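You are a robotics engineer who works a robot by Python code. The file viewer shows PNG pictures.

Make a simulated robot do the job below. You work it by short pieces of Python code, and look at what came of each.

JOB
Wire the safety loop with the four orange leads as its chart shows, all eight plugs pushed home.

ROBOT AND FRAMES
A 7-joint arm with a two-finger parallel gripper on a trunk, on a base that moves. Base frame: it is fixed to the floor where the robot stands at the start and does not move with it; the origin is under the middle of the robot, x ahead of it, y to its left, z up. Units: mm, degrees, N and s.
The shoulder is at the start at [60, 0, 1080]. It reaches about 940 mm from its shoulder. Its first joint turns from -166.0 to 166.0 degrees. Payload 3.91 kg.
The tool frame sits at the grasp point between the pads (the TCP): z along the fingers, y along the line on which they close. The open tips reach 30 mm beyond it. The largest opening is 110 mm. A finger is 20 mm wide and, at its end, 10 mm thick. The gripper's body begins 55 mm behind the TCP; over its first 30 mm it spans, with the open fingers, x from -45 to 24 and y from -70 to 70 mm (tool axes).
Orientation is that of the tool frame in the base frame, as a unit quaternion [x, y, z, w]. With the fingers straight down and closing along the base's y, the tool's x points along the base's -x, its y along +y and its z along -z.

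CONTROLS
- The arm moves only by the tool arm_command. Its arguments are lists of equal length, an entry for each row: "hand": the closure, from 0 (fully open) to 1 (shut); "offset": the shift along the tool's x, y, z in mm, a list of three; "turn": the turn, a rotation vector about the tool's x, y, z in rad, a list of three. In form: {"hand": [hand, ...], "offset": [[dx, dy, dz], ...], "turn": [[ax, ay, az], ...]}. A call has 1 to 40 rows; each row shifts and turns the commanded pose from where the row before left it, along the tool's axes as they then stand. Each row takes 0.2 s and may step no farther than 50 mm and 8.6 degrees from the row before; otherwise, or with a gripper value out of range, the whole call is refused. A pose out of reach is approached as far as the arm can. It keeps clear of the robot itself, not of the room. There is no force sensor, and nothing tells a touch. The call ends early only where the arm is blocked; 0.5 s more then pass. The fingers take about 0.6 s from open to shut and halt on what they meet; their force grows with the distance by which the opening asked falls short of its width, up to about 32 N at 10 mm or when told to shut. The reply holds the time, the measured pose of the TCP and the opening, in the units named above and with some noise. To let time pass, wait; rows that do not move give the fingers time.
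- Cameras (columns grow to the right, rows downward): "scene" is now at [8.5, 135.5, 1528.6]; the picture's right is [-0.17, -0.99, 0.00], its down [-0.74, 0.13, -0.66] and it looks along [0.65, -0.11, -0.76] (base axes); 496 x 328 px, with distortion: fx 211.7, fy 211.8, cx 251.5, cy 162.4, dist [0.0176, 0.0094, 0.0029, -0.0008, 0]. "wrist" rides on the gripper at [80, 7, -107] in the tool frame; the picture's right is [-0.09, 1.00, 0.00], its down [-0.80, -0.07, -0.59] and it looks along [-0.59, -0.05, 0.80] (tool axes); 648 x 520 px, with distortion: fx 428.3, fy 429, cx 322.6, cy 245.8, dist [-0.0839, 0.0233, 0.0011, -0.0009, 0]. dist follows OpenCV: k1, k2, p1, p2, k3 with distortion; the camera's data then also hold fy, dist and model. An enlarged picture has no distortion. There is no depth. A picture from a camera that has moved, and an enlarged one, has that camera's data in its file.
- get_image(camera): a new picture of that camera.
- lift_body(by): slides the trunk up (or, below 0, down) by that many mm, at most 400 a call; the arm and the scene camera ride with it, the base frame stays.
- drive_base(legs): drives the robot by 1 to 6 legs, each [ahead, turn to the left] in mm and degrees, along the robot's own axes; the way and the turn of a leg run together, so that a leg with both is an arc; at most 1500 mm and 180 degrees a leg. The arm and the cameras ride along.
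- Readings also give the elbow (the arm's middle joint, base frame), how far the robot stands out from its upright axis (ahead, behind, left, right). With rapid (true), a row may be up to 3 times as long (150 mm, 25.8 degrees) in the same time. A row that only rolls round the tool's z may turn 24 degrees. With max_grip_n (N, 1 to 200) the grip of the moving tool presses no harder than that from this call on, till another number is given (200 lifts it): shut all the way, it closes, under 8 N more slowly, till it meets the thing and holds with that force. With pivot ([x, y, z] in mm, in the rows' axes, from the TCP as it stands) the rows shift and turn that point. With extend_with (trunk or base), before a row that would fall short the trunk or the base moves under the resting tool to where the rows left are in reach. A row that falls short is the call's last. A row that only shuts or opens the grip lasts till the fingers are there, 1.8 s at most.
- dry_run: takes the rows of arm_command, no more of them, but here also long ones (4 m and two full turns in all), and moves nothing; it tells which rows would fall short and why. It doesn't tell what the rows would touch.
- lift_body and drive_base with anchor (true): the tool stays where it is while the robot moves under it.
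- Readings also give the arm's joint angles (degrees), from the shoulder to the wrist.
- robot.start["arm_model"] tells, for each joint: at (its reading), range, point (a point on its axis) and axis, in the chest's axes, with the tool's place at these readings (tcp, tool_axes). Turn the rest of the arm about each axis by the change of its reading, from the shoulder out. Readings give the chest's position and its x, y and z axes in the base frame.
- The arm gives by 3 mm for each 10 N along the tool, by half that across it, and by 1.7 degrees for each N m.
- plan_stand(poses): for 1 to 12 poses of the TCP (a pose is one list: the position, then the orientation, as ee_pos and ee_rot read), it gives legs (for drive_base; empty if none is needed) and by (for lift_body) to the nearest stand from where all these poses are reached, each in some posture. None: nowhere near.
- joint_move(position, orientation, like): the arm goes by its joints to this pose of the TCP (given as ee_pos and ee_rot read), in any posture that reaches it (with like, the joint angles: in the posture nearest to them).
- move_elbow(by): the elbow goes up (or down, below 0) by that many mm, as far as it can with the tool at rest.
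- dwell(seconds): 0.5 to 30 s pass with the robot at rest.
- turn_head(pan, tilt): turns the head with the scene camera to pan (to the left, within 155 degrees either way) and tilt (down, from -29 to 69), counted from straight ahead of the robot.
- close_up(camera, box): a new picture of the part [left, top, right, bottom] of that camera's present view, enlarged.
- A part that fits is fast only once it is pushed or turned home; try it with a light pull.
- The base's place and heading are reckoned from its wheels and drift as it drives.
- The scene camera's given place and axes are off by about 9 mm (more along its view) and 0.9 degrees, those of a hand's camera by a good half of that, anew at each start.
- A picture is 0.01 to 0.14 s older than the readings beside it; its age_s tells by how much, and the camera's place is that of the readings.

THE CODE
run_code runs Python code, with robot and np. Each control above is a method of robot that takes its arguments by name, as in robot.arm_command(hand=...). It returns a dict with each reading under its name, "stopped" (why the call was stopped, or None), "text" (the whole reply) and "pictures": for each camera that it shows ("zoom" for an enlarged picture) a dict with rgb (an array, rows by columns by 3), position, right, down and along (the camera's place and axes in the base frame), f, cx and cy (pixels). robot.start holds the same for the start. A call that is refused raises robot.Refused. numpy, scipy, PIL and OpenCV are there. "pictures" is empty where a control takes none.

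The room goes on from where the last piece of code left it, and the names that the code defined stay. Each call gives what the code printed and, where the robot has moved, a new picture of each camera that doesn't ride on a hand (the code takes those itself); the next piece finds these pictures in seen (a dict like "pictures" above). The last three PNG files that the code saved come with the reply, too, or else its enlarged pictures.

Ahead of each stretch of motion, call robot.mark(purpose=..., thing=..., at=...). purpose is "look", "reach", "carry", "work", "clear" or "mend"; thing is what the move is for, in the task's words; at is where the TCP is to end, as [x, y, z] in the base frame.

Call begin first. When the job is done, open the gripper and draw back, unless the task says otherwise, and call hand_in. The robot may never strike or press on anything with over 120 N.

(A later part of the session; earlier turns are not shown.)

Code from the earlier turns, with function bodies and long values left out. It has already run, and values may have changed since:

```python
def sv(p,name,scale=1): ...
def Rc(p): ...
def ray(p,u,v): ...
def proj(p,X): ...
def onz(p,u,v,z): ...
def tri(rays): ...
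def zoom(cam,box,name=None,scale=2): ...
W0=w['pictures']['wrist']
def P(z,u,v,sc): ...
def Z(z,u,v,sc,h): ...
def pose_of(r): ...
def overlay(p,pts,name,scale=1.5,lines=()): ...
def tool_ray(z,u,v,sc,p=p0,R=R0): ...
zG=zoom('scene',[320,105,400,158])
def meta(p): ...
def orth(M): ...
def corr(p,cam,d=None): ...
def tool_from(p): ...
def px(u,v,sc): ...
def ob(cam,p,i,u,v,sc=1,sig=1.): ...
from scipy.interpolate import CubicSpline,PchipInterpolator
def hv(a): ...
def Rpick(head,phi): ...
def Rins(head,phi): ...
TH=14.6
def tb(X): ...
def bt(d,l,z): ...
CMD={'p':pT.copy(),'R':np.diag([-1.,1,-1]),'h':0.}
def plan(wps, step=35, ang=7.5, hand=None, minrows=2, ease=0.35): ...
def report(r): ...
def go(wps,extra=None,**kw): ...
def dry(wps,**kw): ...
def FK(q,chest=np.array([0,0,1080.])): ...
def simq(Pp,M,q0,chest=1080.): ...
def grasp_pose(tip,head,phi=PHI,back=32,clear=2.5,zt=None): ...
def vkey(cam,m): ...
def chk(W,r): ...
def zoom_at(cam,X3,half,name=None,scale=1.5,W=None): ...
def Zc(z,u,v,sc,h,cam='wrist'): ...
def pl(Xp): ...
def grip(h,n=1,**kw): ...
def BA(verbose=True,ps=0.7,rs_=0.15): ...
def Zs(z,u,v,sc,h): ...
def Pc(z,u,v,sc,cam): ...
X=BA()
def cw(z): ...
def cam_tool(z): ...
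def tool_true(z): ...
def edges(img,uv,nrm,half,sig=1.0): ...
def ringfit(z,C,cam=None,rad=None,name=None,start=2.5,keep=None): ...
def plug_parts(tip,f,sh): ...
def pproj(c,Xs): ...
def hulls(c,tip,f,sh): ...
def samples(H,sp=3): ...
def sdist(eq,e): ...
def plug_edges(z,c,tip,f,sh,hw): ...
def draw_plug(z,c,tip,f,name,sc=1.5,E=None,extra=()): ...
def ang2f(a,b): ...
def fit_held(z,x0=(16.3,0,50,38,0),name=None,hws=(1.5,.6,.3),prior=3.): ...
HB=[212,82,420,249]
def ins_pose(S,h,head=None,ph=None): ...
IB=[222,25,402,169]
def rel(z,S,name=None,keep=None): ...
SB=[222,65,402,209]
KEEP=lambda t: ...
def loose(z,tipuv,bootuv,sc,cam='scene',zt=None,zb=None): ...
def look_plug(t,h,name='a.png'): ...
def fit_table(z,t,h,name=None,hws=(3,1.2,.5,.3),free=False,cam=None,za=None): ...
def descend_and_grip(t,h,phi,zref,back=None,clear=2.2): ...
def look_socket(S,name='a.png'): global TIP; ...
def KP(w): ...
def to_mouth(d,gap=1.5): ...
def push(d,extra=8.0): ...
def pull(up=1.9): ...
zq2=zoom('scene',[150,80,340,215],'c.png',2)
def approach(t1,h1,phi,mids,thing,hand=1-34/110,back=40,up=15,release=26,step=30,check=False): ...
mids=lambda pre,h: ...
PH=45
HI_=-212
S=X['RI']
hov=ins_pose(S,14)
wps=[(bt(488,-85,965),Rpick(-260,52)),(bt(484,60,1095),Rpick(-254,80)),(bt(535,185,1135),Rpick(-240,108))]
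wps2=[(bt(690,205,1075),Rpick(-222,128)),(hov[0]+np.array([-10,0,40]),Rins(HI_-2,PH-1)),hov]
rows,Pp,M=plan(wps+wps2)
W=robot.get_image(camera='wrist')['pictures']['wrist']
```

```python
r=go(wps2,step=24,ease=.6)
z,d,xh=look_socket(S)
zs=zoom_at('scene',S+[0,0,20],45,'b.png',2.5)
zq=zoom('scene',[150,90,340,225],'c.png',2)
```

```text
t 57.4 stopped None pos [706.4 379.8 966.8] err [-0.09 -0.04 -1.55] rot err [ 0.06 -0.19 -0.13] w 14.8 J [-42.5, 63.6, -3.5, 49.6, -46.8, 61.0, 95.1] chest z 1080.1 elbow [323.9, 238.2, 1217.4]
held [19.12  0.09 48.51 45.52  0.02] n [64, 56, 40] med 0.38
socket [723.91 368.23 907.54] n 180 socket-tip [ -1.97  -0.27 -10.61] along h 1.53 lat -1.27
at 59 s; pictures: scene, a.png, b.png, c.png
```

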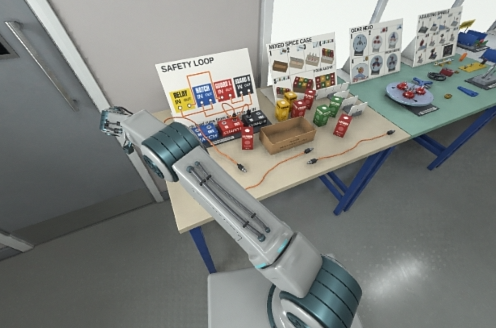

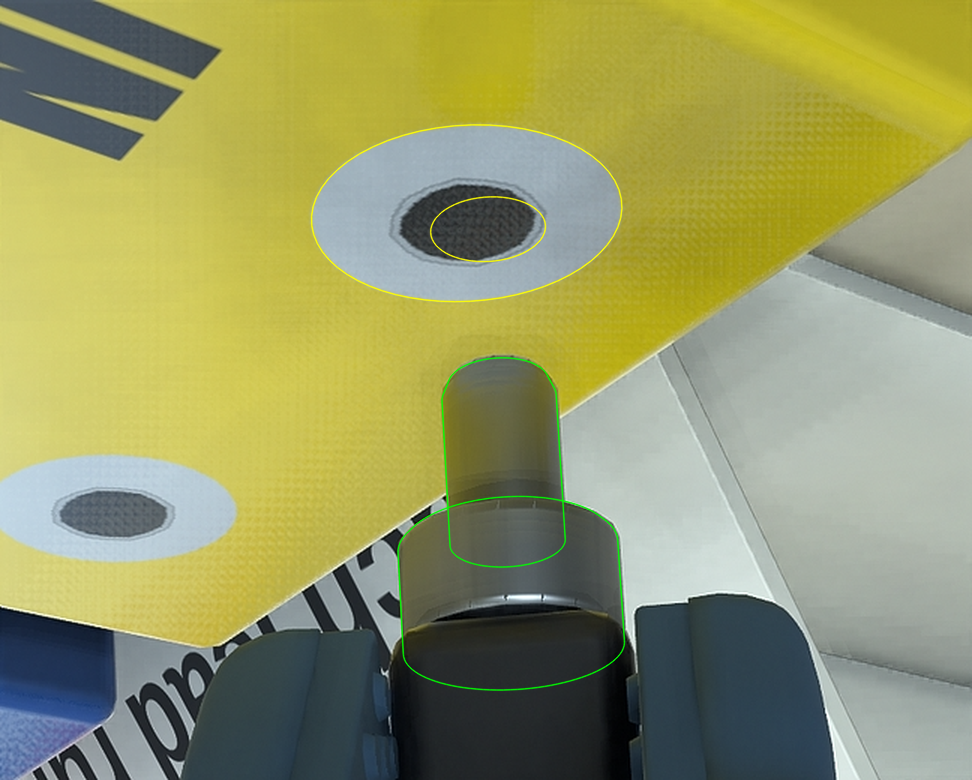

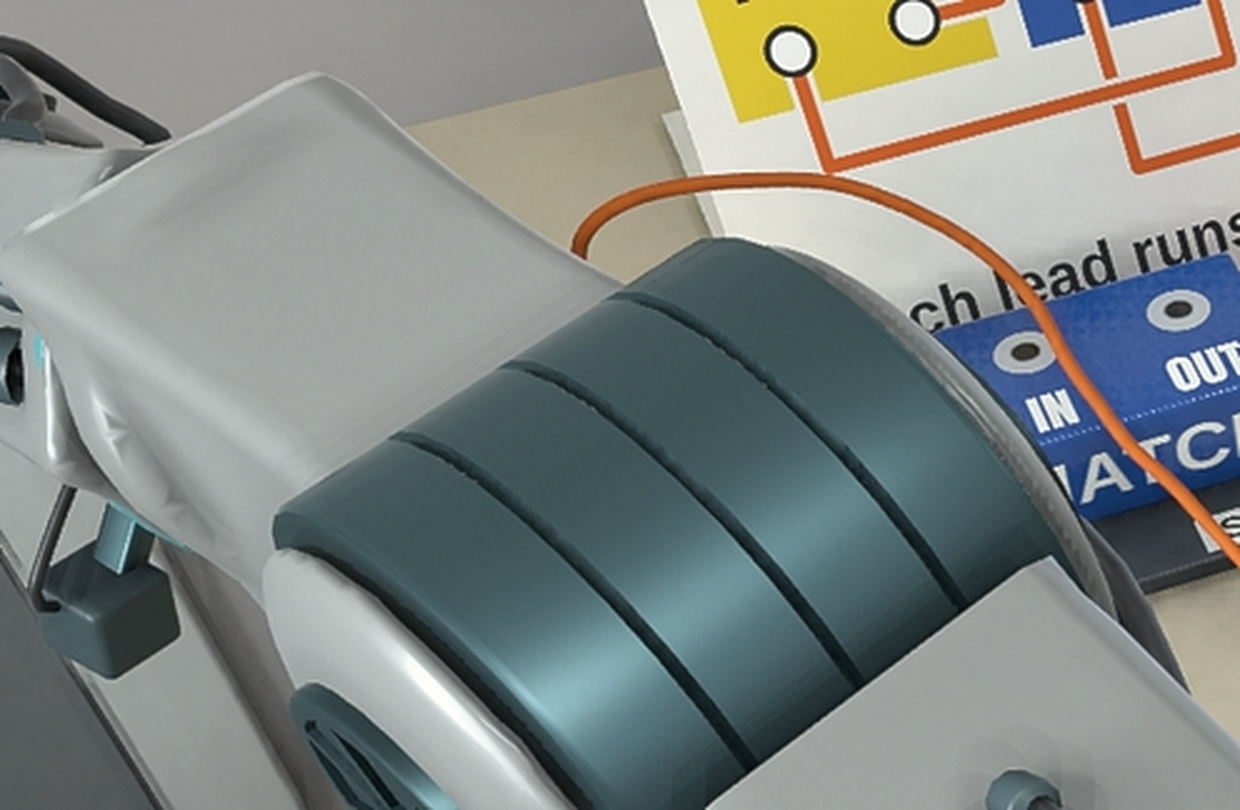

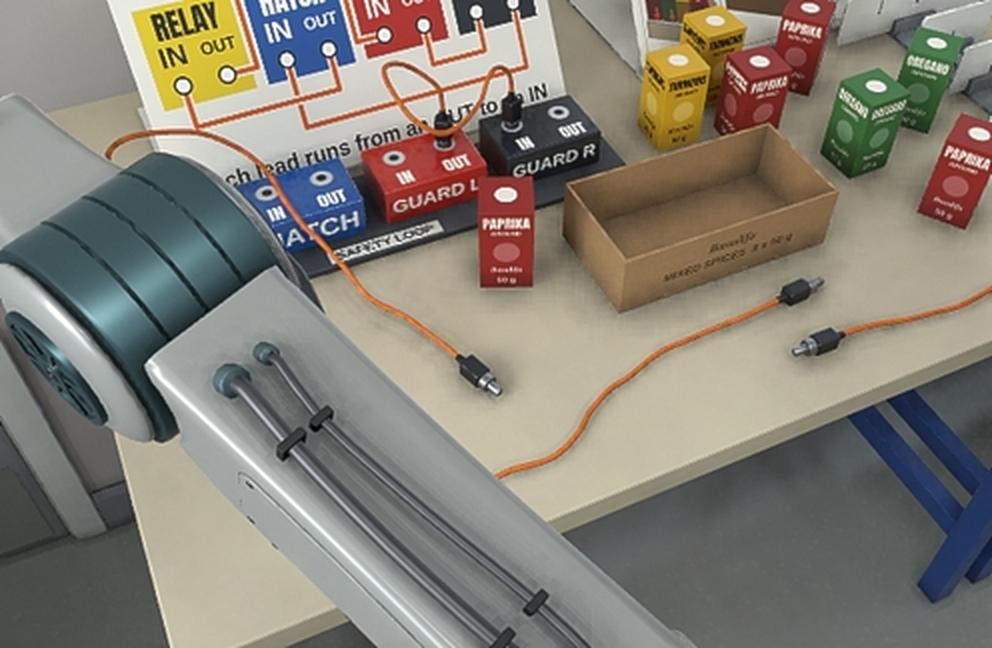

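```python
TIP=np.array([18.75,0.05,49.4]);d=rel(z,S)
def to_mouth(d,gap=1.5,scene=False):
    go([(CMD['p']+d+[0,0,gap],None)],step=6)
    z=zoom('wrist',IB);d=rel(z,S,'a.png',keep=KP(40))
    if scene: zoom_at('scene',S+[0,0,20],40,'b.png',2.5)
    return d
d=to_mouth(d)
```

```text
socket [723.91 368.23 907.54] n 180 socket-tip [ -2.03  -0.29 -10.51] along h 1.57 lat -1.32
t 59.5 stopped None pos [704.1 379.2 958.5] err [-0.36 -0.35 -0.84] rot err [ 0.2  -0.23 -0.19] w 14.8 J [-42.8, 63.9, -3.8, 50.5, -46.9, 60.2, 96.1] chest z 1080.1 elbow [324.2, 239.5, 1213.6]
socket [723.26 368.05 907.33] n 139 socket-tip [-0.12 -0.08 -1.85] along h 0.05 lat -0.13
at 60 s; pictures: scene, a.png
```

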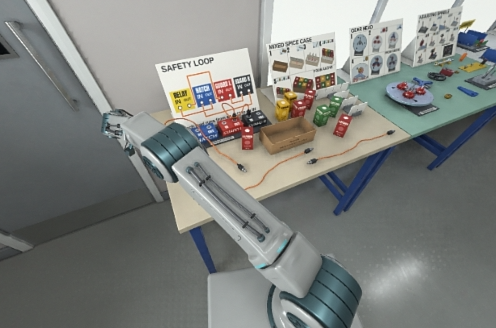

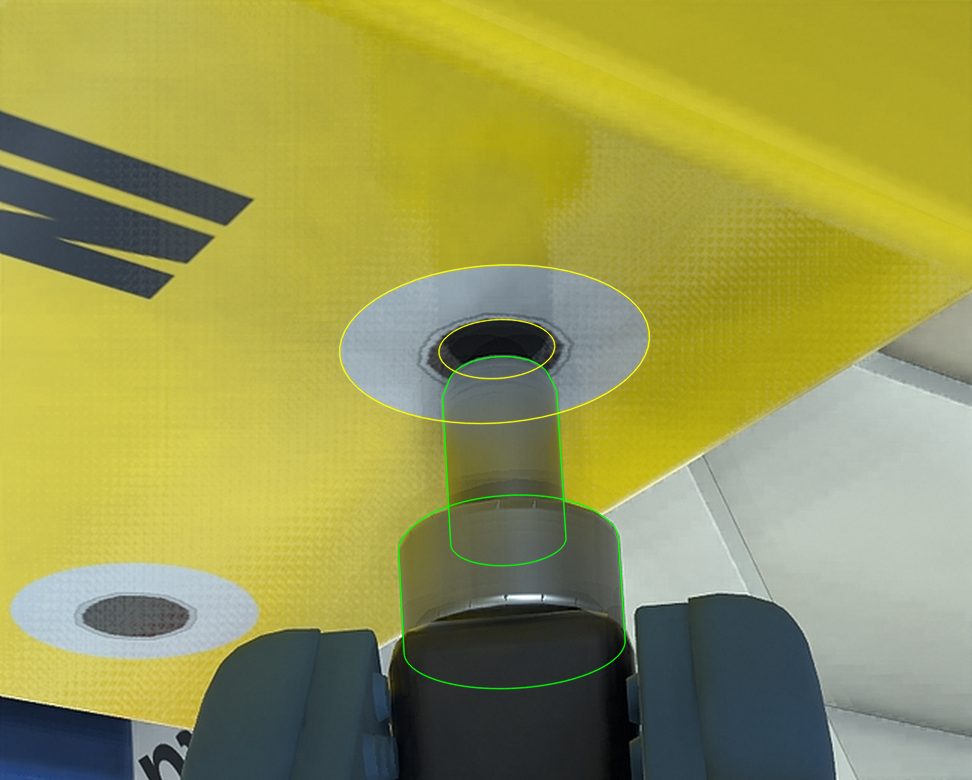

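```python
def push(d,extra=8.0):
    pA=CMD['p']+np.r_[d[:2]*.8,0]
    seat=pA+[0,0,d[2]-11.7]
    globals()['SEAT']=seat
    go([(pA+[0,0,d[2]-2],None),(seat+[0,0,-extra]-0.42*extra*hv(HI_),None)],step=3.6,ease=0)
    z=zoom('wrist',SB);d=rel(z,S,keep=KP(85));sv(z,'b.png',1.5)
    return d
def home(d,name):
    robot.mark(purpose='work',thing='push plug home in '+name,at=(CMD['p']+d+[0,0,-11.7]).tolist())
    d=push(d)
    if d[2]>11.1:
        robot.mark(purpose='work',thing='light pull on plug in '+name,at=(SEAT+[0,0,2]).tolist())
        d=pull(1.6)
    return d
d=home(d,'RELAY IN')
zq=zoom('scene',[218,150,268,183],'c.png',2)
```

```text
t 61.7 stopped None pos [703.4 380.  943.6] err [-3.81  2.3   5.81] rot err [-0.21 -0.44  0.06] w 14.8 J [-43.0, 65.4, -4.3, 50.1, -47.1, 59.5, 96.8] chest z 1080.1 elbow [327.6, 246.5, 1200.9]
socket [724.16 368.21 906.84] n 95 socket-tip [ 0.67 -0.54 11.68] along h -0.86 lat -0.11
t 62.7 stopped None pos [703.6 379.9 943.8] err [-0.26  0.1  -2.85] rot err [-0.03 -0.01  0.19] w 14.8 J [-43.0, 65.0, -4.2, 50.6, -46.9, 59.5, 96.6] chest z 1079.6 elbow [325.3, 244.7, 1205.2]
socket [724.61 368.51 908.12] n 95 socket-tip [ 0.74 -0.58 11.6 ] along h -0.94 lat -0.1
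at 63 s; pictures: scene, b.png, a.png, c.png
```

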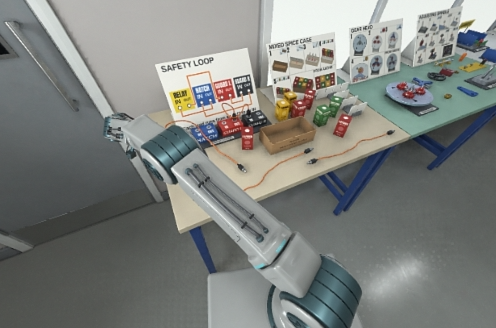

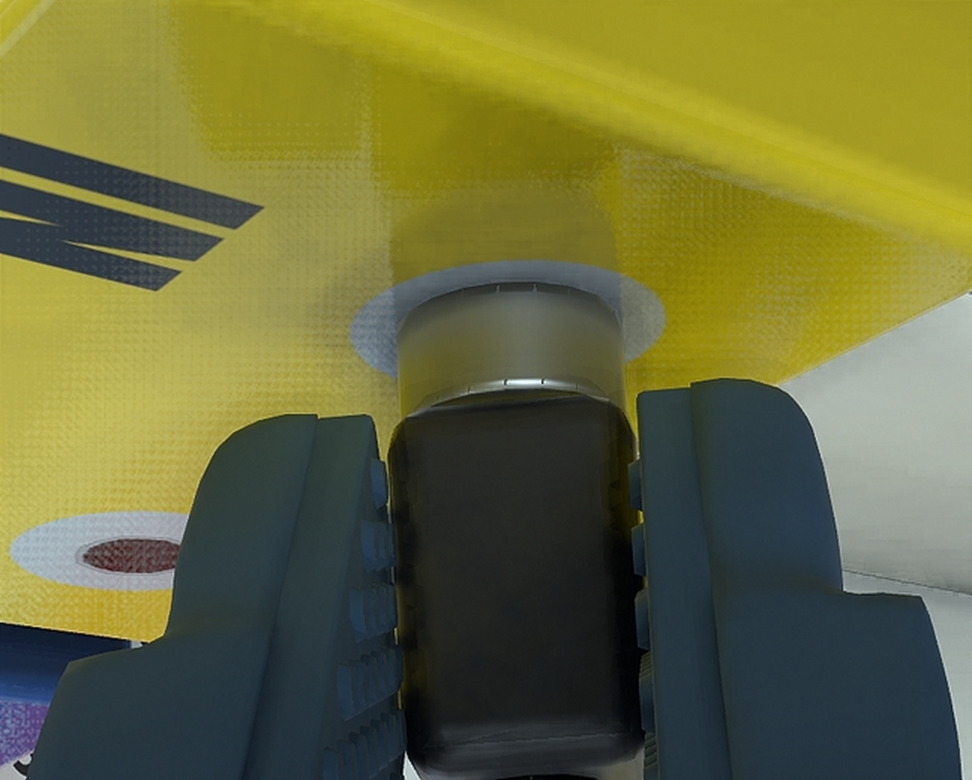

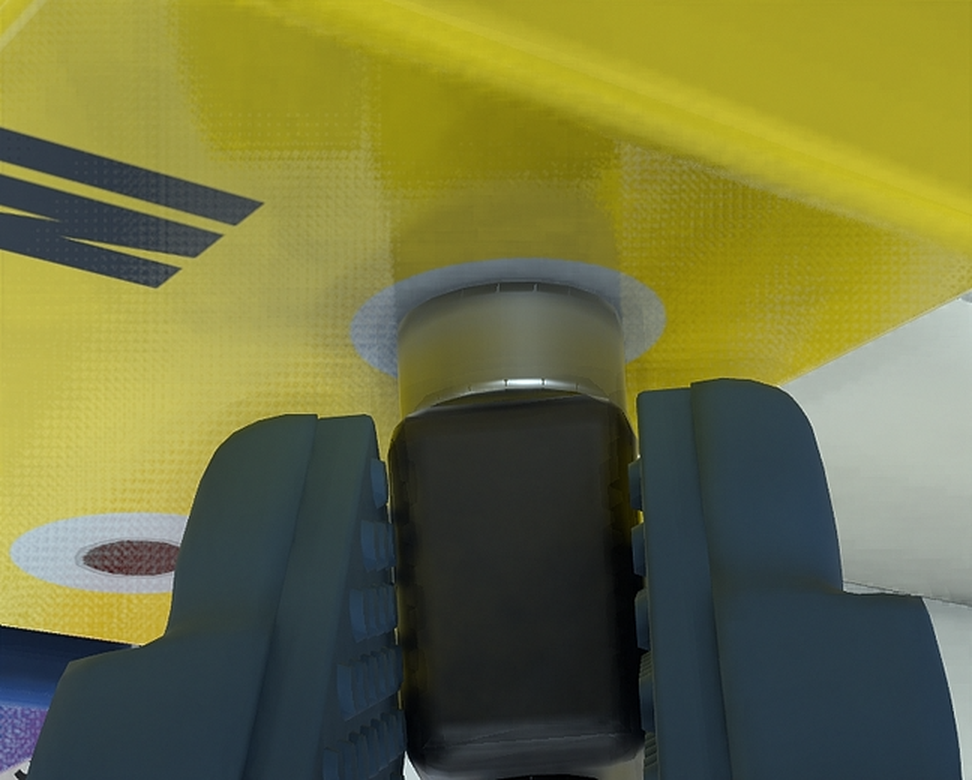

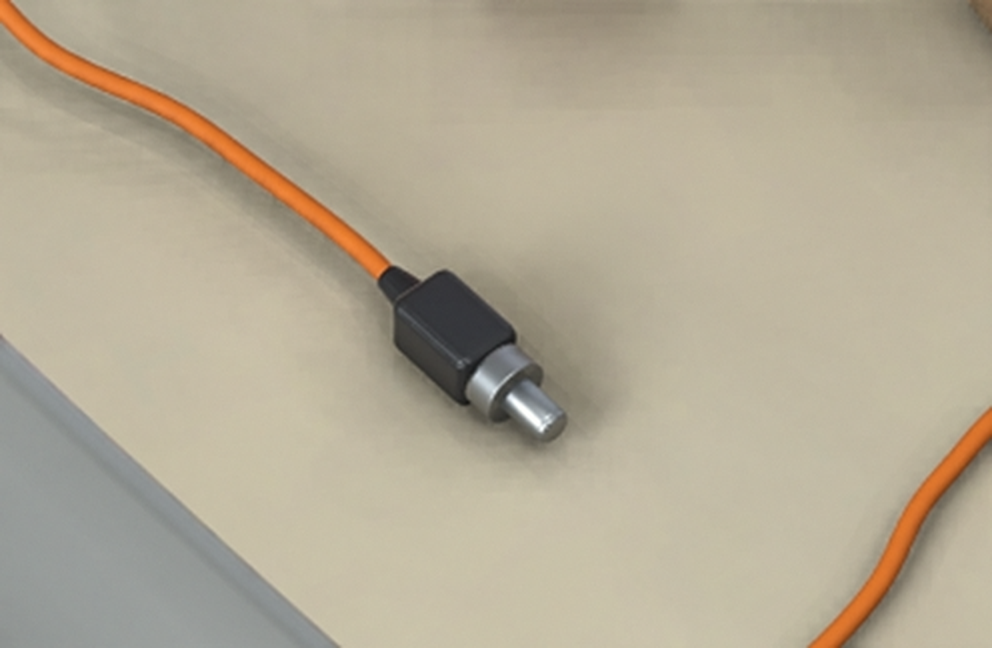

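```python
t1,h1=loose(zq,(553,427),(386,273),2)
mids=lambda pre,h:[(bt(690,150,1065),Rpick(-180,98)),(pre+[0,0,55]-20*hv(h),Rpick(h-12,57))]
approach(t1,h1,45,mids,'',check=True)
```

```text
tip [524.98  67.4  868.5 ] [525.02 -67.11 868.5 ] len 53.3 head -148.0 table -162.6
22 rows
every row is in reach
[[-42.93  64.96  -4.14  50.4  -46.81  59.63  96.49   0.  ]
 [-43.84  57.68  -1.68  55.05 -45.01  61.97  92.5    0.  ]
 [-34.29  48.28   9.37  62.15 -36.22  60.93  71.56   0.  ]
 [-20.68  44.    21.35  64.98 -24.3   66.3   46.52   0.  ]
 [ -9.56  45.37  26.52  65.69 -17.67  79.96  27.21   0.  ]
 [ -0.57  49.59  26.47  67.36 -18.03  91.89  10.72   0.  ]
 [ -1.09  56.77  25.01  65.08 -22.87 101.19   1.29   0.  ]]
at 63 s; pictures: scene
```

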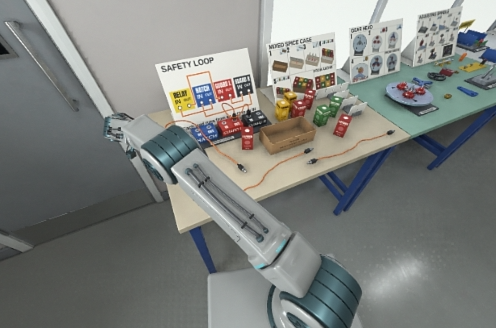

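```python
pp,RR=tool_true(W0)
for uv in [(352,247),(390,153),(283,18),(400,150)]:
    o,rr=Pc(zG,*uv,2,'scene');o=RR.T@(o-pp);rr=RR.T@rr;print(uv,[ (o+rr*(x-o[0])/rr[0]) for x in (24,-24)])
PAP=np.array([bt(651,-101.6,0),bt(696,-119,0),bt(678,-163,0),bt(633,-146,0)])
from matplotlib.path import Path as _P
```

```text
(352, 247) [array([ 24.  ,  56.74, -56.08]), array([-24.  ,  16.79, -12.65])]
(390, 153) [array([ 24.  ,  57.72, -77.14]), array([-24.  ,  17.91, -36.78])]
(283, 18) [array([  24.  ,   88.84, -107.79]), array([-24.  ,  53.56, -71.89])]
(400, 150) [array([ 24.  ,  56.03, -77.61]), array([-24.  ,  15.97, -37.32])]
Traceback (most recent call last):
  File "code55", line 6, in <module>
    from matplotlib.path import Path as _P
ModuleNotFoundError: No module named 'matplotlib'
at 63 s; pictures: none, as the robot has not moved
```

```python
def boxpts(x,y,z,n=9):
    g=np.array(np.meshgrid(np.linspace(*x,n),np.linspace(*y,2*n),np.linspace(*z,n))).reshape(3,-1).T;return g
def hand_pts(op=34):
    return {'body':boxpts((-25,25),(-62,62),(-108,-52)),'block':boxpts((-52,-24),(-22,22),(-118,-60),5),'cam':boxpts((52,95),(-12,28),(-142,-96),5),'flange':boxpts((-48,48),(-48,48),(-250,-108),6),
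            'fing':np.vstack([boxpts((-11,11),(sg*op/2,sg*(op/2+16)),(-55,10),4) for sg in (1,-1)]+[boxpts((-10,10),(sg*op/2,sg*(op/2+10)),(10,30),4) for sg in (1,-1)])}
def obox(c,head,hx,hy,top): return (np.array(c),hv(head),hv(head+90),hx,hy,top)
OB={'paprika':obox(bt(664.5,-132.4,0),TH-21.5,24,24,950),'carton':obox(bt(629,-313,0),TH+1.5,55,112,924),'modules':obox(bt(788,-38,0),TH+1.5,36,238,907),'turmeric':obox(bt(786,-370,0),TH,25,25,950)}
def clear_(p,R,op=34,skip=()):
    out={}
    for n,g in hand_pts(op).items():
        Q=p+g@R.T
        for k,(c,a,b,hx,hy,top) in OB.items():
            if k in skip: continue
            dx=np.maximum(np.abs((Q-c)@a)-hx,0);dy=np.maximum(np.abs((Q-c)@b)-hy,0);dz=np.maximum(Q[:,2]-top,0)
            dd=np.sqrt(dx**2+dy**2+dz**2).min()
            if dd<45: out[n+'-'+k]=round(float(dd),1)
    return out
def pathclear(wps,op=34,**kw):
    rows,Pp,M=plan(wps,step=10,ang=3);out={}
    for p,R in zip(Pp,M):
        for k,v in clear_(p,R,op).items(): out[k]=min(out.get(k,99),v)
    return out
def grasp_yaw(t,h,dy,phi=45,clear=2.5):
    c=t-32.5*hv(h);return grasp_pose(c+32.5*hv(h+dy),h+dy,phi=phi,back=32.5,clear=clear,zt=t[2]-8)
for dy in (0,6,10,14): print(dy,clear_(*grasp_yaw(t1,h1,dy)))
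```

```text
0 {'body-paprika': 8.3, 'flange-paprika': 31.7, 'fing-paprika': 40.8}
6 {'body-paprika': 16.0, 'flange-paprika': 41.1}
10 {'body-paprika': 20.6}
14 {'body-paprika': 25.0}
at 63 s; pictures: none, as the robot has not moved
```

```python
def approach(t1,h1,phi,mids,thing,hand=1-34/110,back=40,up=15,release=26,step=30,check=False,dy=0):
    pg,Rg=grasp_yaw(t1,h1,dy,phi)
    pre=pg+np.array([0,0,45])-8*hv(h1+dy)
    wps=[(CMD['p']-back*CMD['R'][:,2]+[0,0,up],CMD['R'])]+mids(pre,h1+dy)+[(pre,Rg)]
    print('clear',pathclear(wps+[(pg,Rg)]))
    if check:
        dry(wps+[(pg,Rg)]);rows,Pp,M=plan(wps);print(simq(Pp,M,LAST['joint angles'])[::3]);return
    robot.mark(purpose='clear',thing='plug just pushed home',at=wps[0][0].tolist())
    grip(1-release/110)
    robot.mark(purpose='reach',thing=thing,at=pg.tolist())
    go(wps,step=step,ease=.5,hand=hand)
    return look_plug(t1,h1)
def descend_and_grip(t,h,phi,zref,clear=2.6,dy=0,op=28):
    pg,Rg=grasp_yaw(t,h,dy,phi,clear)
    off=tool_true(zref)[0]-CMD['p'];off=0.5*off+0.5*(pose_of(LAST)[0]-CMD['p'])
    pg=pg-0.8*off;print('grasp',pg,'off',off,clear_(pg,Rg))
    go([(pg,Rg)],hand=1-op/110,step=18,ease=.7)
    zb=zoom('wrist',HB)
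    pT_,RT_=tool_true(zb);fT=RT_.T@hv(h);xb=fit_held(zb,(*(RT_.T@(t-pT_)),phi,np.degrees(np.arcsin(fT[1]))),name='b.png',hws=(2.5,1,.5,.3))
    print('expected in tool',RT_.T@(t-pT_),'axis over corner',xb[0]*np.cos(np.radians(phi))-xb[2]*np.sin(np.radians(phi))+10*np.cos(np.radians(phi))+30*np.sin(np.radians(phi)))
    return xb
mids=lambda pre,h:[(bt(690,165,1070),Rpick(-178,98)),(pre+[0,0,60]-20*hv(h)+15*hv(TH+90),Rpick(h-10,58))]
zp=approach(t1,h1,45,mids,'second plug of second lead',dy=7)
t2,h2=fit_table(zp,t1,h1,'a.png');fit_table(zp,t2,h2,free=True,hws=(.6,.3));print(t2-t1,h2-h1)
zoom('scene',[150,70,300,190],'b.png',2);
```

```text
clear {'fing-modules': 11.4, 'body-paprika': 16.6, 'flange-paprika': 42.5}
t 63.6 stopped None pos [704.  379.2 946.1] err [ 0.14 -0.6  -0.55] rot err [-0.03 -0.01  0.19] w 25.8 J [-42.9, 64.9, -4.2, 50.7, -46.8, 59.5, 96.6] chest z 1079.9 elbow [326.3, 240.6, 1205.8]
t 68.3 stopped None pos [570.2  98.5 936.5] err [ 0.45 -0.05  0.22] rot err [-0.01 -0.25 -0.14] w 33.5 J [-4.3, 60.0, 24.1, 67.4, -30.7, 102.0, -6.7] chest z 1080.0 elbow [404.1, 41.1, 1241.8]
mount [  79.43    8.   -105.92] [0.03 0.03 0.09] vs cmd [-0.63  0.27 -0.72] [-0.09 -0.28 -0.18] FK [-0.6  -1.15 -0.54]
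fit [ 524.68   67.06 -146.67] n [59, 51, 38] med 0.55
fit [ 524.43   66.83 -146.74  867.71   -0.74] n [59, 52, 36] med 0.4
[-0.31 -0.33  0.  ] 1.3340012393848326
at 68 s; pictures: scene, a.png, b.png
```

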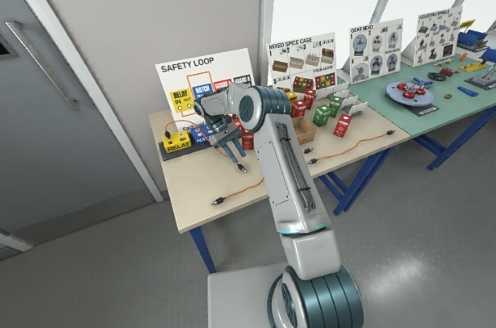

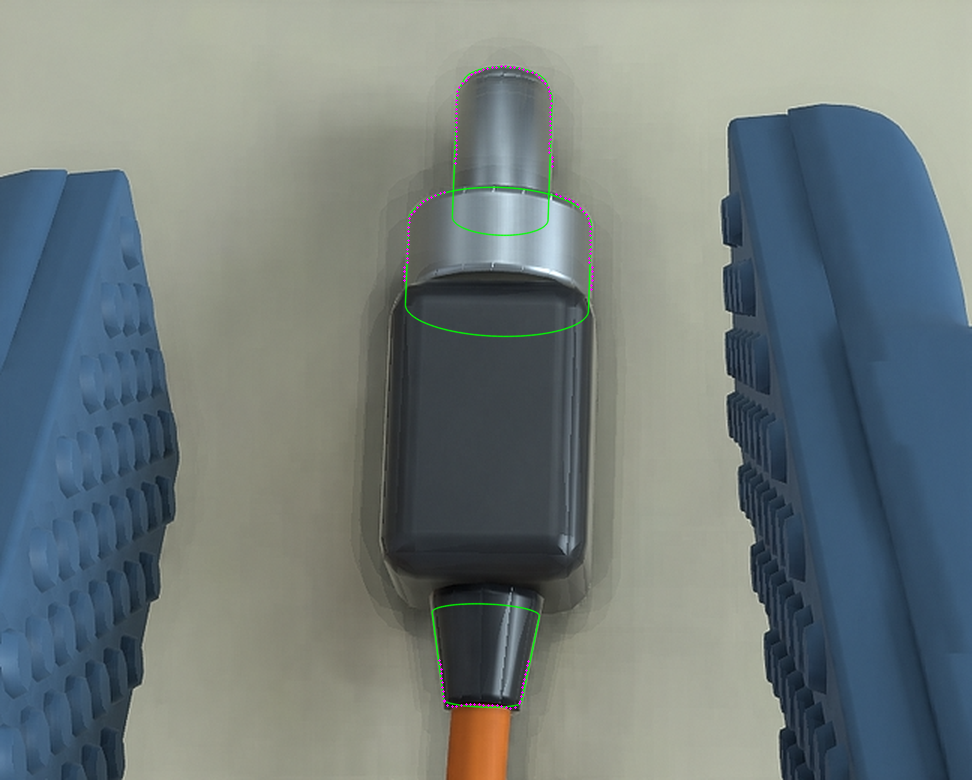

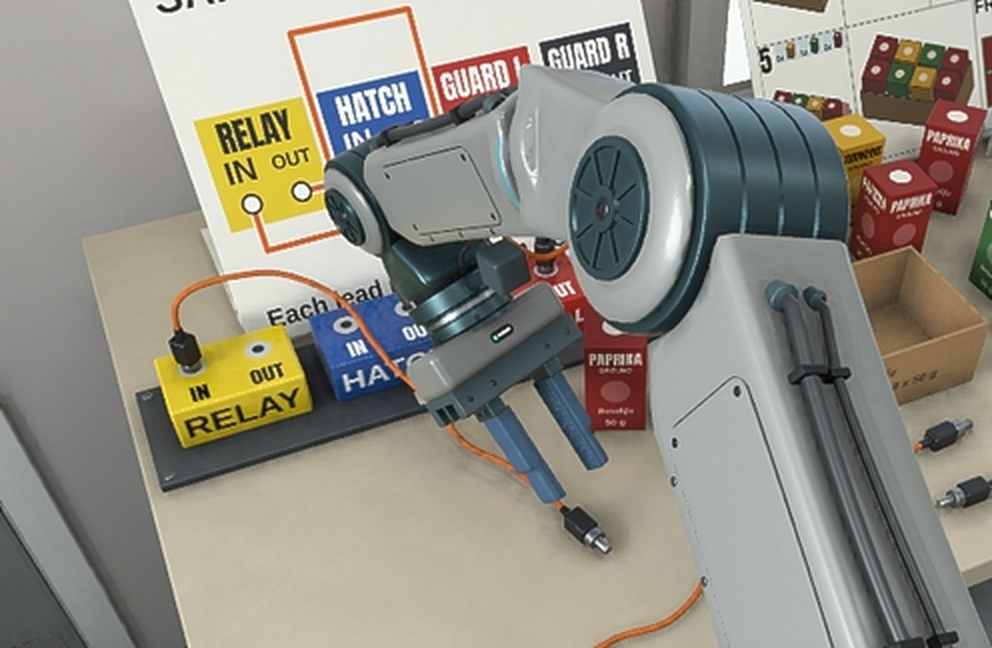

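```python
xb=descend_and_grip(t2,h2,45,zp,dy=5)
if abs(xb[1])<5 and abs(xb[4])<9:
    r=grip(1.0);zc_=zoom('wrist',HB);xh=fit_held(zc_,(xb[0],0,xb[2],45,0),'a.png',hws=(1.2,.5,.3))
zoom('scene',[150,70,300,190],'c.png',2);
```

```text
grasp [563.    93.61 891.59] off [-0.09  0.11 -0.25] {'body-paprika': 16.9, 'flange-paprika': 42.1}
t 69.6 stopped None pos [563.9  93.8 890.4] err [ 0.9   0.19 -1.19] rot err [-0.13 -0.11  0.02] w 28.4 J [-4.3, 63.2, 23.0, 69.0, -31.0, 97.6, -5.4] chest z 1080.0 elbow [413.2, 39.6, 1222.9]
held [16.89  2.47 49.42 47.02  5.2 ] n [64, 55, 38] med 0.43
expected in tool [18.13  3.22 49.02] axis over corner 5.285575164872267
t 70.2 stopped None pos [564.   94.  890.7] err [ 1.    0.39 -0.89] rot err [-0.13 -0.11  0.02] w 14.8 J [-4.3, 63.2, 23.0, 68.9, -31.0, 97.7, -5.4] chest z 1080.0 elbow [413.2, 39.6, 1222.9]
held [16.99 -0.3  48.76 47.54 -0.11] n [63, 55, 38] med 0.47
at 70 s; pictures: scene, b.png, a.png, c.png
```

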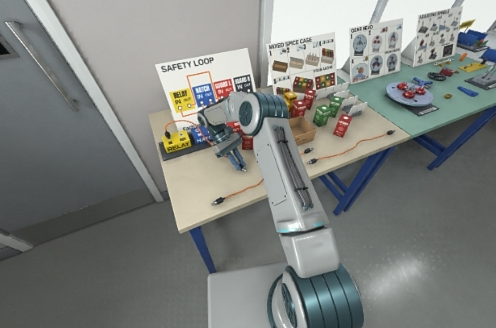

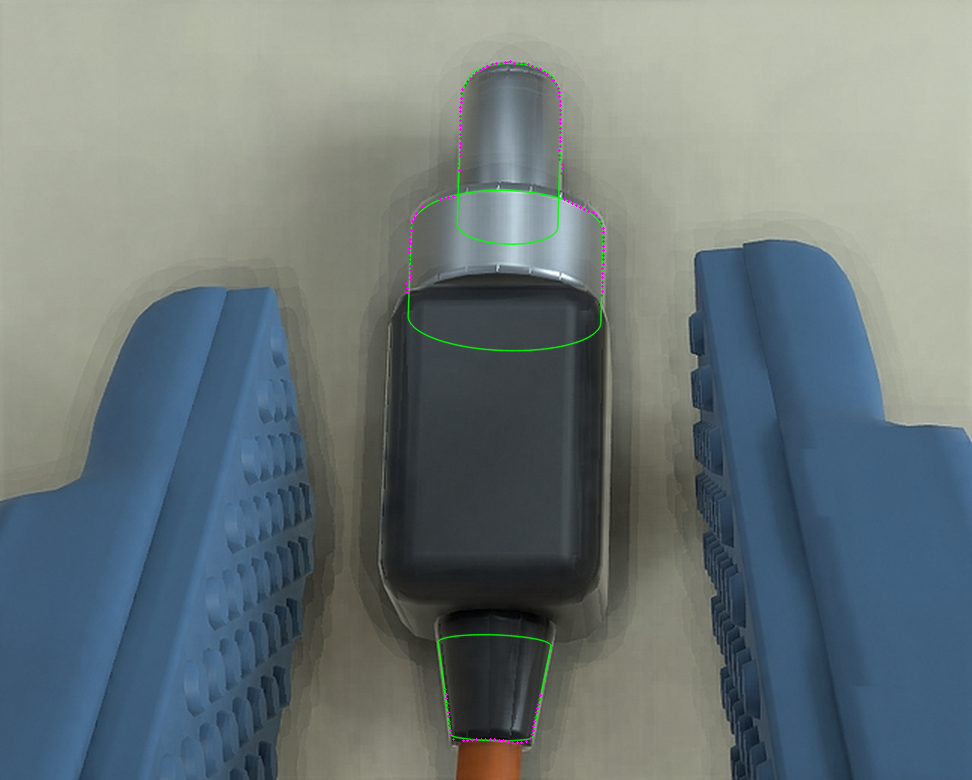

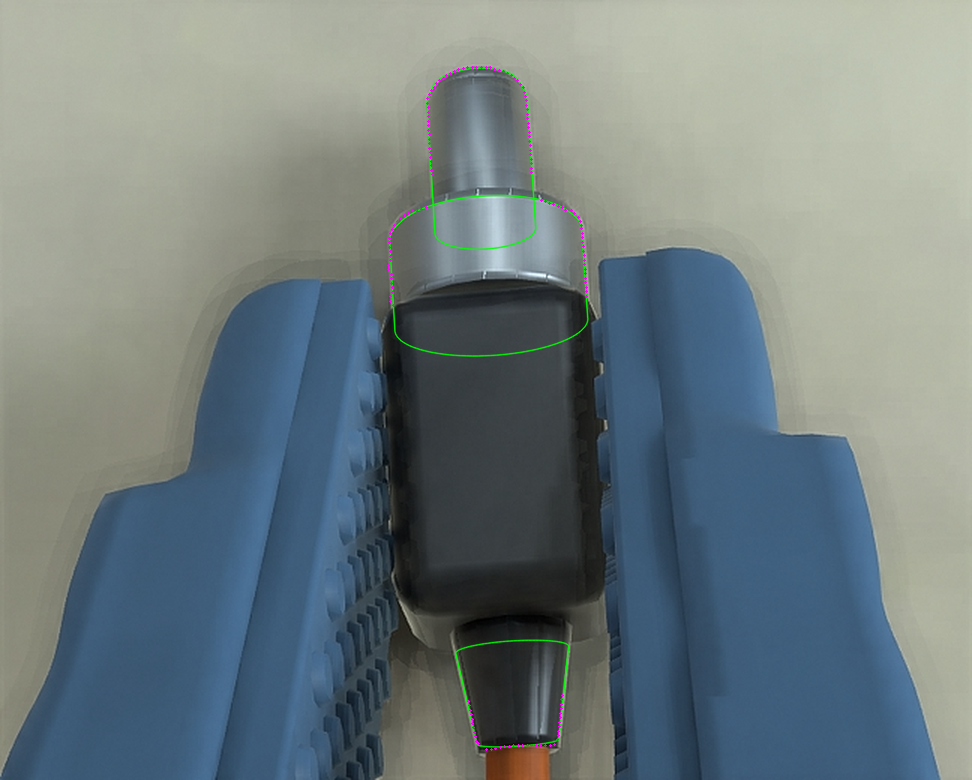

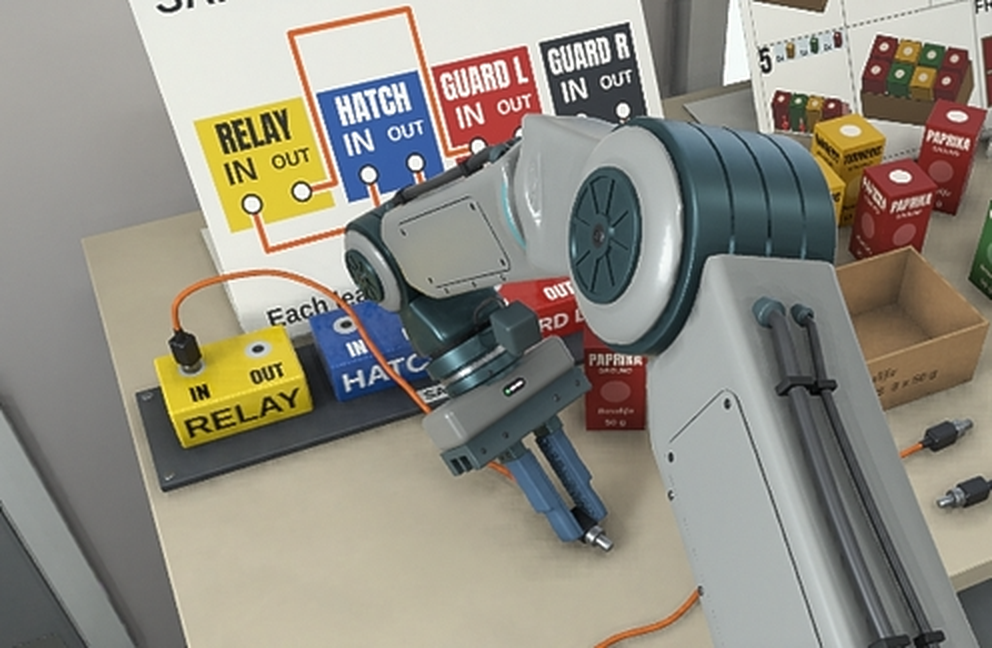

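```python
TIP=np.array([17.1,-0.15,48.8]);PH=46;HI_=-156;S=X['HO']
hov=ins_pose(S,14)
wps=[(bt(582,-35,975),Rpick(-143,58)),(bt(660,5,1060),Rpick(-150,104))]
wps2=[(bt(735,5,1035),Rpick(-155,128)),(hov[0]+np.array([-8,0,30]),Rins(HI_,PH-1)),hov]
print(pathclear(wps+wps2+[ins_pose(S,-12)],op=15))
dry(wps+wps2+[ins_pose(S,-20)])
robot.mark(purpose='carry',thing='second plug of second lead to HATCH OUT',at=ins_pose(S,-12)[0].tolist())
r=go(wps,step=26,ease=.5)
W=robot.get_image(camera='wrist')['pictures']['wrist'];sv(W,'a.png',1.5)
zs=zoom('scene',[150,70,300,170],'b.png',2);
```

```text
{'body-paprika': 16.9, 'flange-paprika': 42.1, 'fing-modules': 5.5}
16 rows
every row is in reach
t 72.9 stopped None pos [ 636.8  170.2 1059. ] err [-0.63 -1.   -1.  ] rot err [ 0.1  -0.12 -0.1 ] w 14.8 J [8.2, 34.5, 34.8, 87.5, -21.3, 50.5, 1.2] chest z 1080.3 elbow [302.4, -13.7, 1377.9]
at 73 s; pictures: scene, a.png, b.png
```

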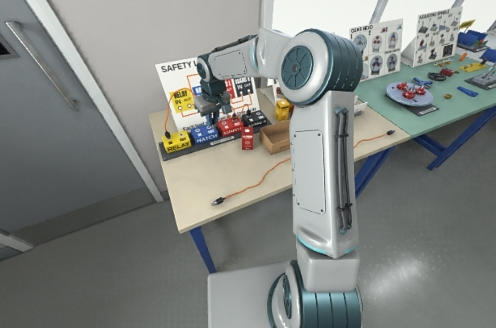

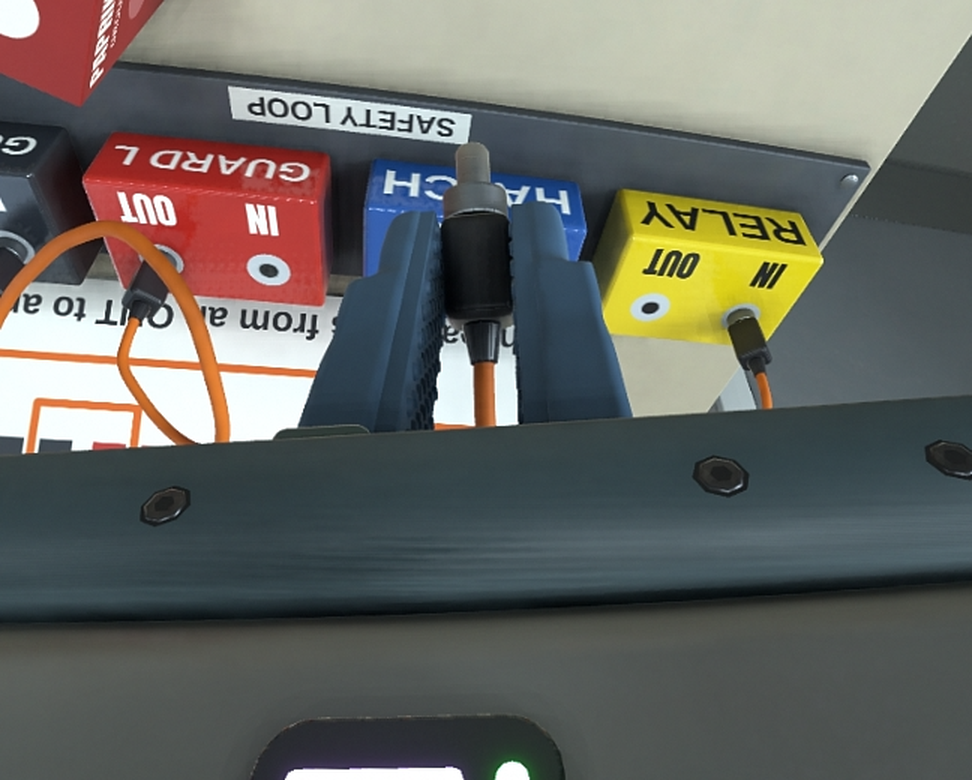

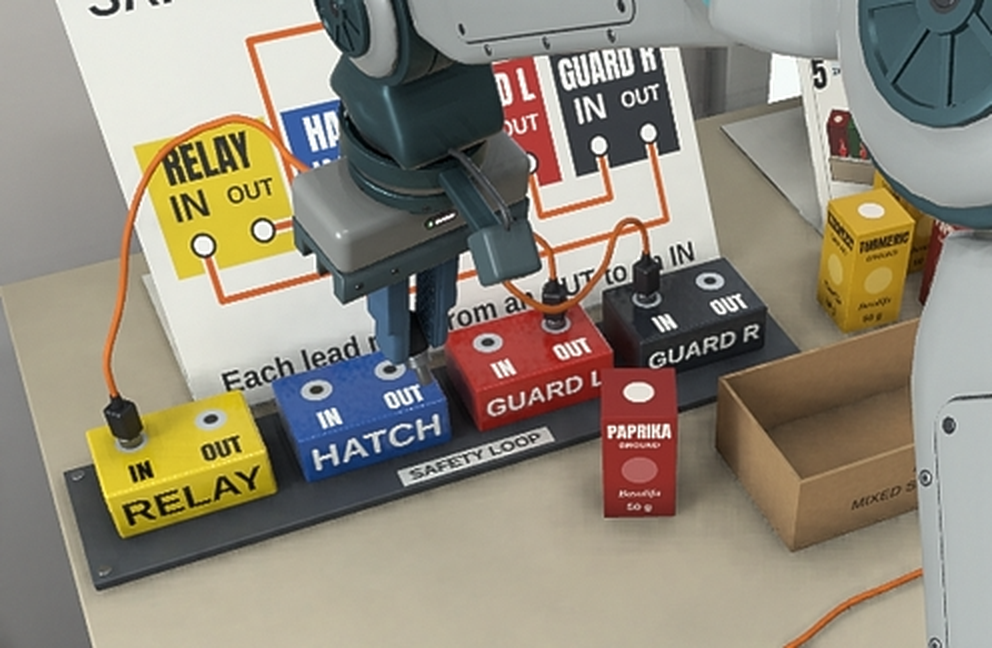

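```python
def dense(pl_,n=20):
    pl_=np.array(pl_,float);t=np.arange(len(pl_));return CubicSpline(t,pl_)(np.linspace(0,t[-1],n*len(pl_)))
sc_curve=dense([(443,160),(442,143),(428,126),(410,113),(394,108),(387,114),(392,131),(405,149),(422,165),(442,172),(462,167),(478,150),(488,128),(499,114),(508,122),(512,137)])
SR=[Pc(zq2,u,v,2,'scene') for u,v in sc_curve]
for uv in [(135,320),(124,358),(140,398),(185,440),(222,430),(212,370),(188,305),(155,255),(108,228),(55,247),(5,305)]:
    rw=Pc(W,*uv,1.5,'wrist');res=[tri([rw,r_]) for r_ in SR];e=np.array([r_[1][0] for r_ in res])
    loc=[i for i in range(1,len(e)-1) if e[i]<e[i-1] and e[i]<e[i+1] and e[i]<2.5]
    print(uv,[(round(i/20,1),tb(res[i][0]).round(0).tolist()) for i in loc])
```

```text
(135, 320) [(0.1, [801.0, -126.0, 945.0]), (7.5, [632.0, -41.0, 1090.0]), (10.8, [969.0, -210.0, 802.0])]
(124, 358) [(1.2, [803.0, -124.0, 966.0]), (7.2, [619.0, -34.0, 1105.0]), (12.4, [1276.0, -357.0, 607.0]), (15.5, [1996.0, -712.0, 61.0])]
(140, 398) [(2.2, [806.0, -113.0, 984.0]), (6.9, [622.0, -32.0, 1108.0])]
(185, 440) [(3.7, [841.0, -101.0, 981.0]), (6.5, [652.0, -37.0, 1094.0])]
(222, 430) [(5.4, [917.0, -107.0, 926.0])]
(212, 370) [(0.6, [-2067.0, 858.0, 3122.0]), (7.4, [884.0, -113.0, 907.0]), (11.5, [-509.0, 345.0, 1953.0])]
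(188, 305) []
(155, 255) []
(108, 228) [(8.6, [639.0, -54.0, 1067.0])]
(55, 247) [(7.8, [605.0, -35.0, 1107.0]), (10.3, [696.0, -101.0, 1012.0])]
(5, 305) [(0.8, [663.0, -79.0, 1063.0]), (7.3, [594.0, -27.0, 1122.0]), (11.9, [746.0, -141.0, 992.0])]
at 73 s; pictures: none, as the robot has not moved
```

```python
HI_=-165;hov=ins_pose(S,14)
wps2=[(bt(735,12,1035),Rpick(-160,128)),(hov[0]+np.array([-8,0,30]),Rins(HI_,PH-1)),hov]
r=go(wps2,step=24,ease=.7)
z,d,xh=look_socket(S)
zs=zoom('scene',[150,70,300,170],'b.png',2);
```

```text
t 75.2 stopped None pos [751.6 193.6 965.1] err [ 0.4  -0.15 -1.42] rot err [-0.03 -0.1   0.09] w 14.7 J [-17.2, 44.5, -2.0, 89.9, -34.0, -0.6, 35.6] chest z 1080.9 elbow [342.6, 84.7, 1323.2]
held [17.42  0.24 46.87 42.46  0.49] n [63, 58, 41] med 0.42
socket [772.2  198.16 906.67] n 179 socket-tip [ -1.99  -1.   -11.07] along h 2.18 lat -0.45
at 75 s; pictures: scene, a.png, b.png
```

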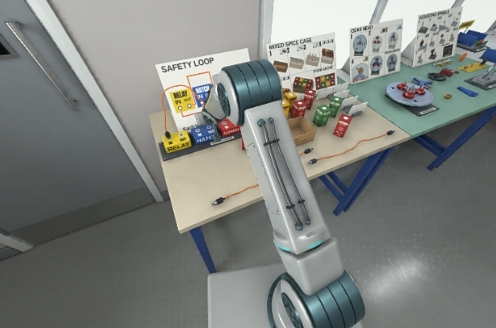

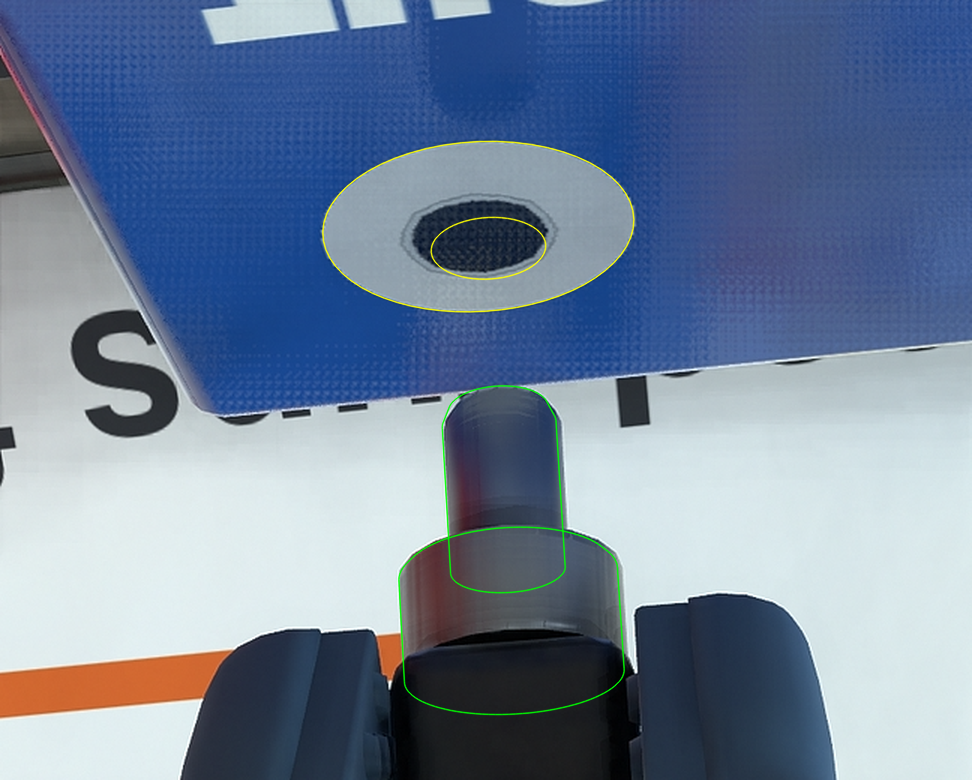

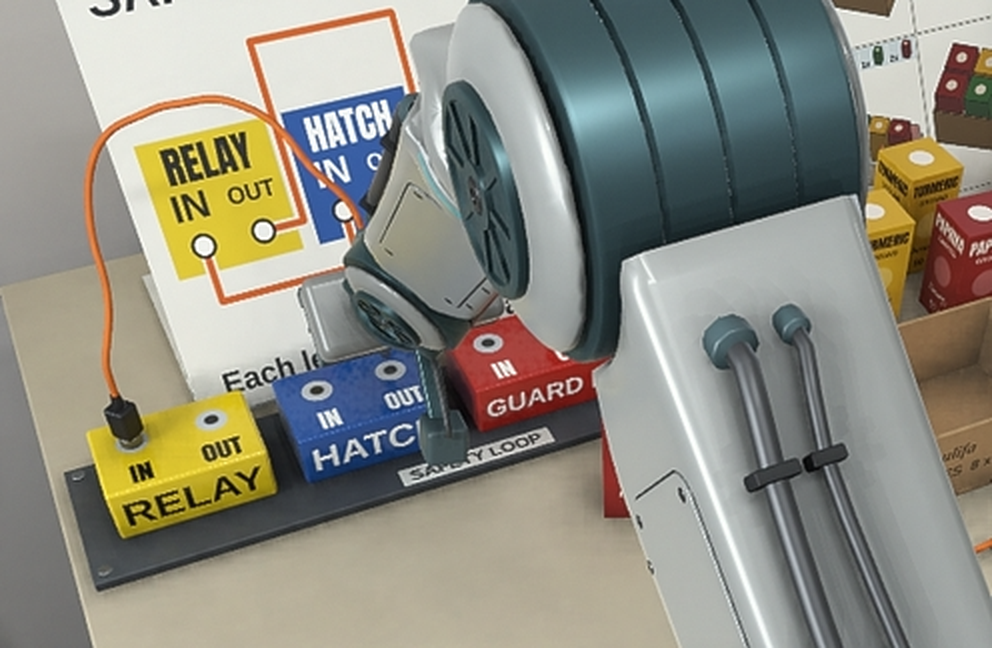

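```python
TIP=np.array([16.95,0.12,48.8]);PH=45.3;d=rel(z,S)
d=to_mouth(d)
```

```text
socket [772.2  198.16 906.67] n 179 socket-tip [ -2.02  -1.29 -11.18] along h 2.28 lat -0.72
t 76.0 stopped None pos [749.8 191.8 956.5] err [ 0.62 -0.66 -0.34] rot err [ 0.08 -0.08  0.14] w 14.7 J [-18.2, 45.1, -3.6, 90.7, -33.5, -2.2, 35.8] chest z 1080.9 elbow [340.0, 92.2, 1320.9]
socket [771.95 198.83 908.74] n 140 socket-tip [ 0.46  0.68 -2.1 ] along h -0.62 lat 0.54
at 76 s; pictures: scene, a.png
```

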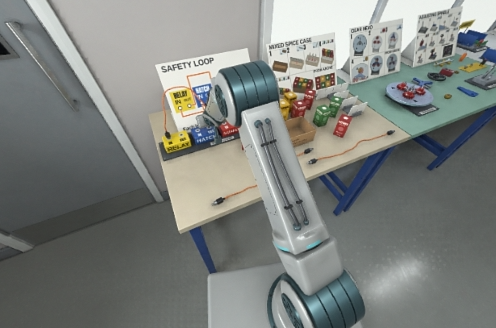

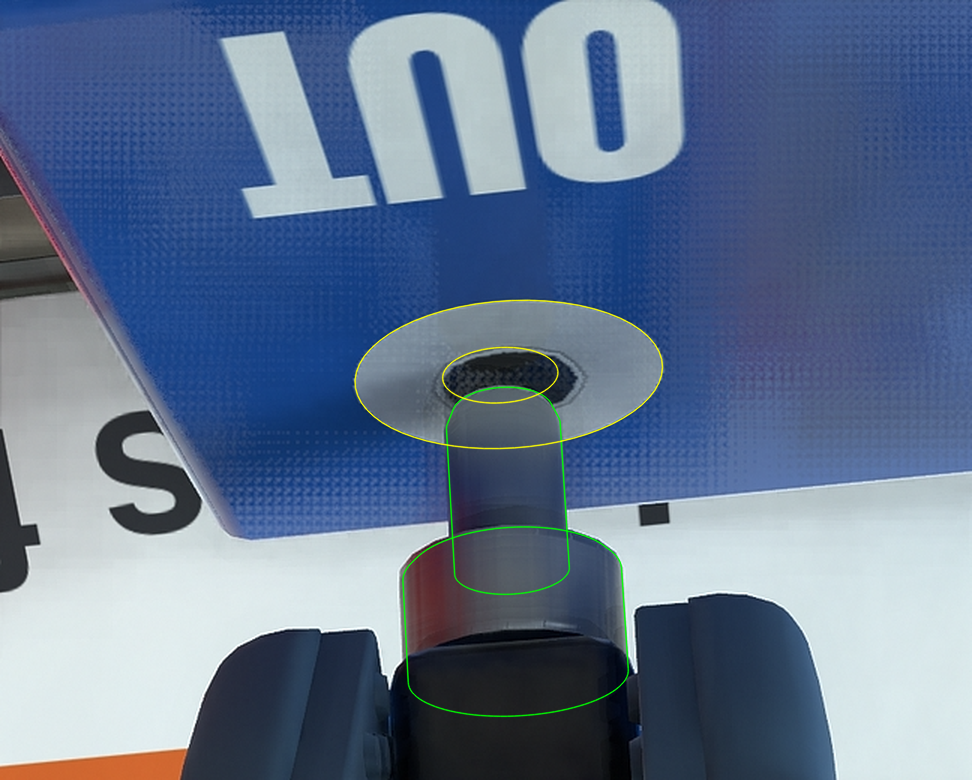

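```python
d=home(d,'HATCH OUT')
zq=zoom('scene',[195,180,255,220],'c.png',2)
```

```text
t 77.7 stopped None pos [749.4 192.8 942.2] err [-3.39 -1.07  7.16] rot err [ 0.08 -0.55 -0.02] w 14.7 J [-19.8, 47.0, -5.9, 90.4, -32.3, -4.4, 35.9] chest z 1081.5 elbow [346.2, 100.7, 1314.6]
socket [770.33 199.16 907.65] n 93 socket-tip [-1.32 -0.35 12.38] along h 1.37 lat 0.0
t 78.5 stopped None pos [749.6 192.8 942.4] err [ 0.63 -0.05 -2.17] rot err [ 0.08 -0.08  0.14] w 14.7 J [-19.4, 46.5, -5.3, 90.7, -32.5, -3.9, 35.7] chest z 1080.1 elbow [345.0, 96.7, 1313.9]
socket [772.43 197.81 907.95] n 92 socket-tip [-1.2  -0.33 12.38] along h 1.25 lat -0.01
at 79 s; pictures: scene, b.png, a.png, c.png
```

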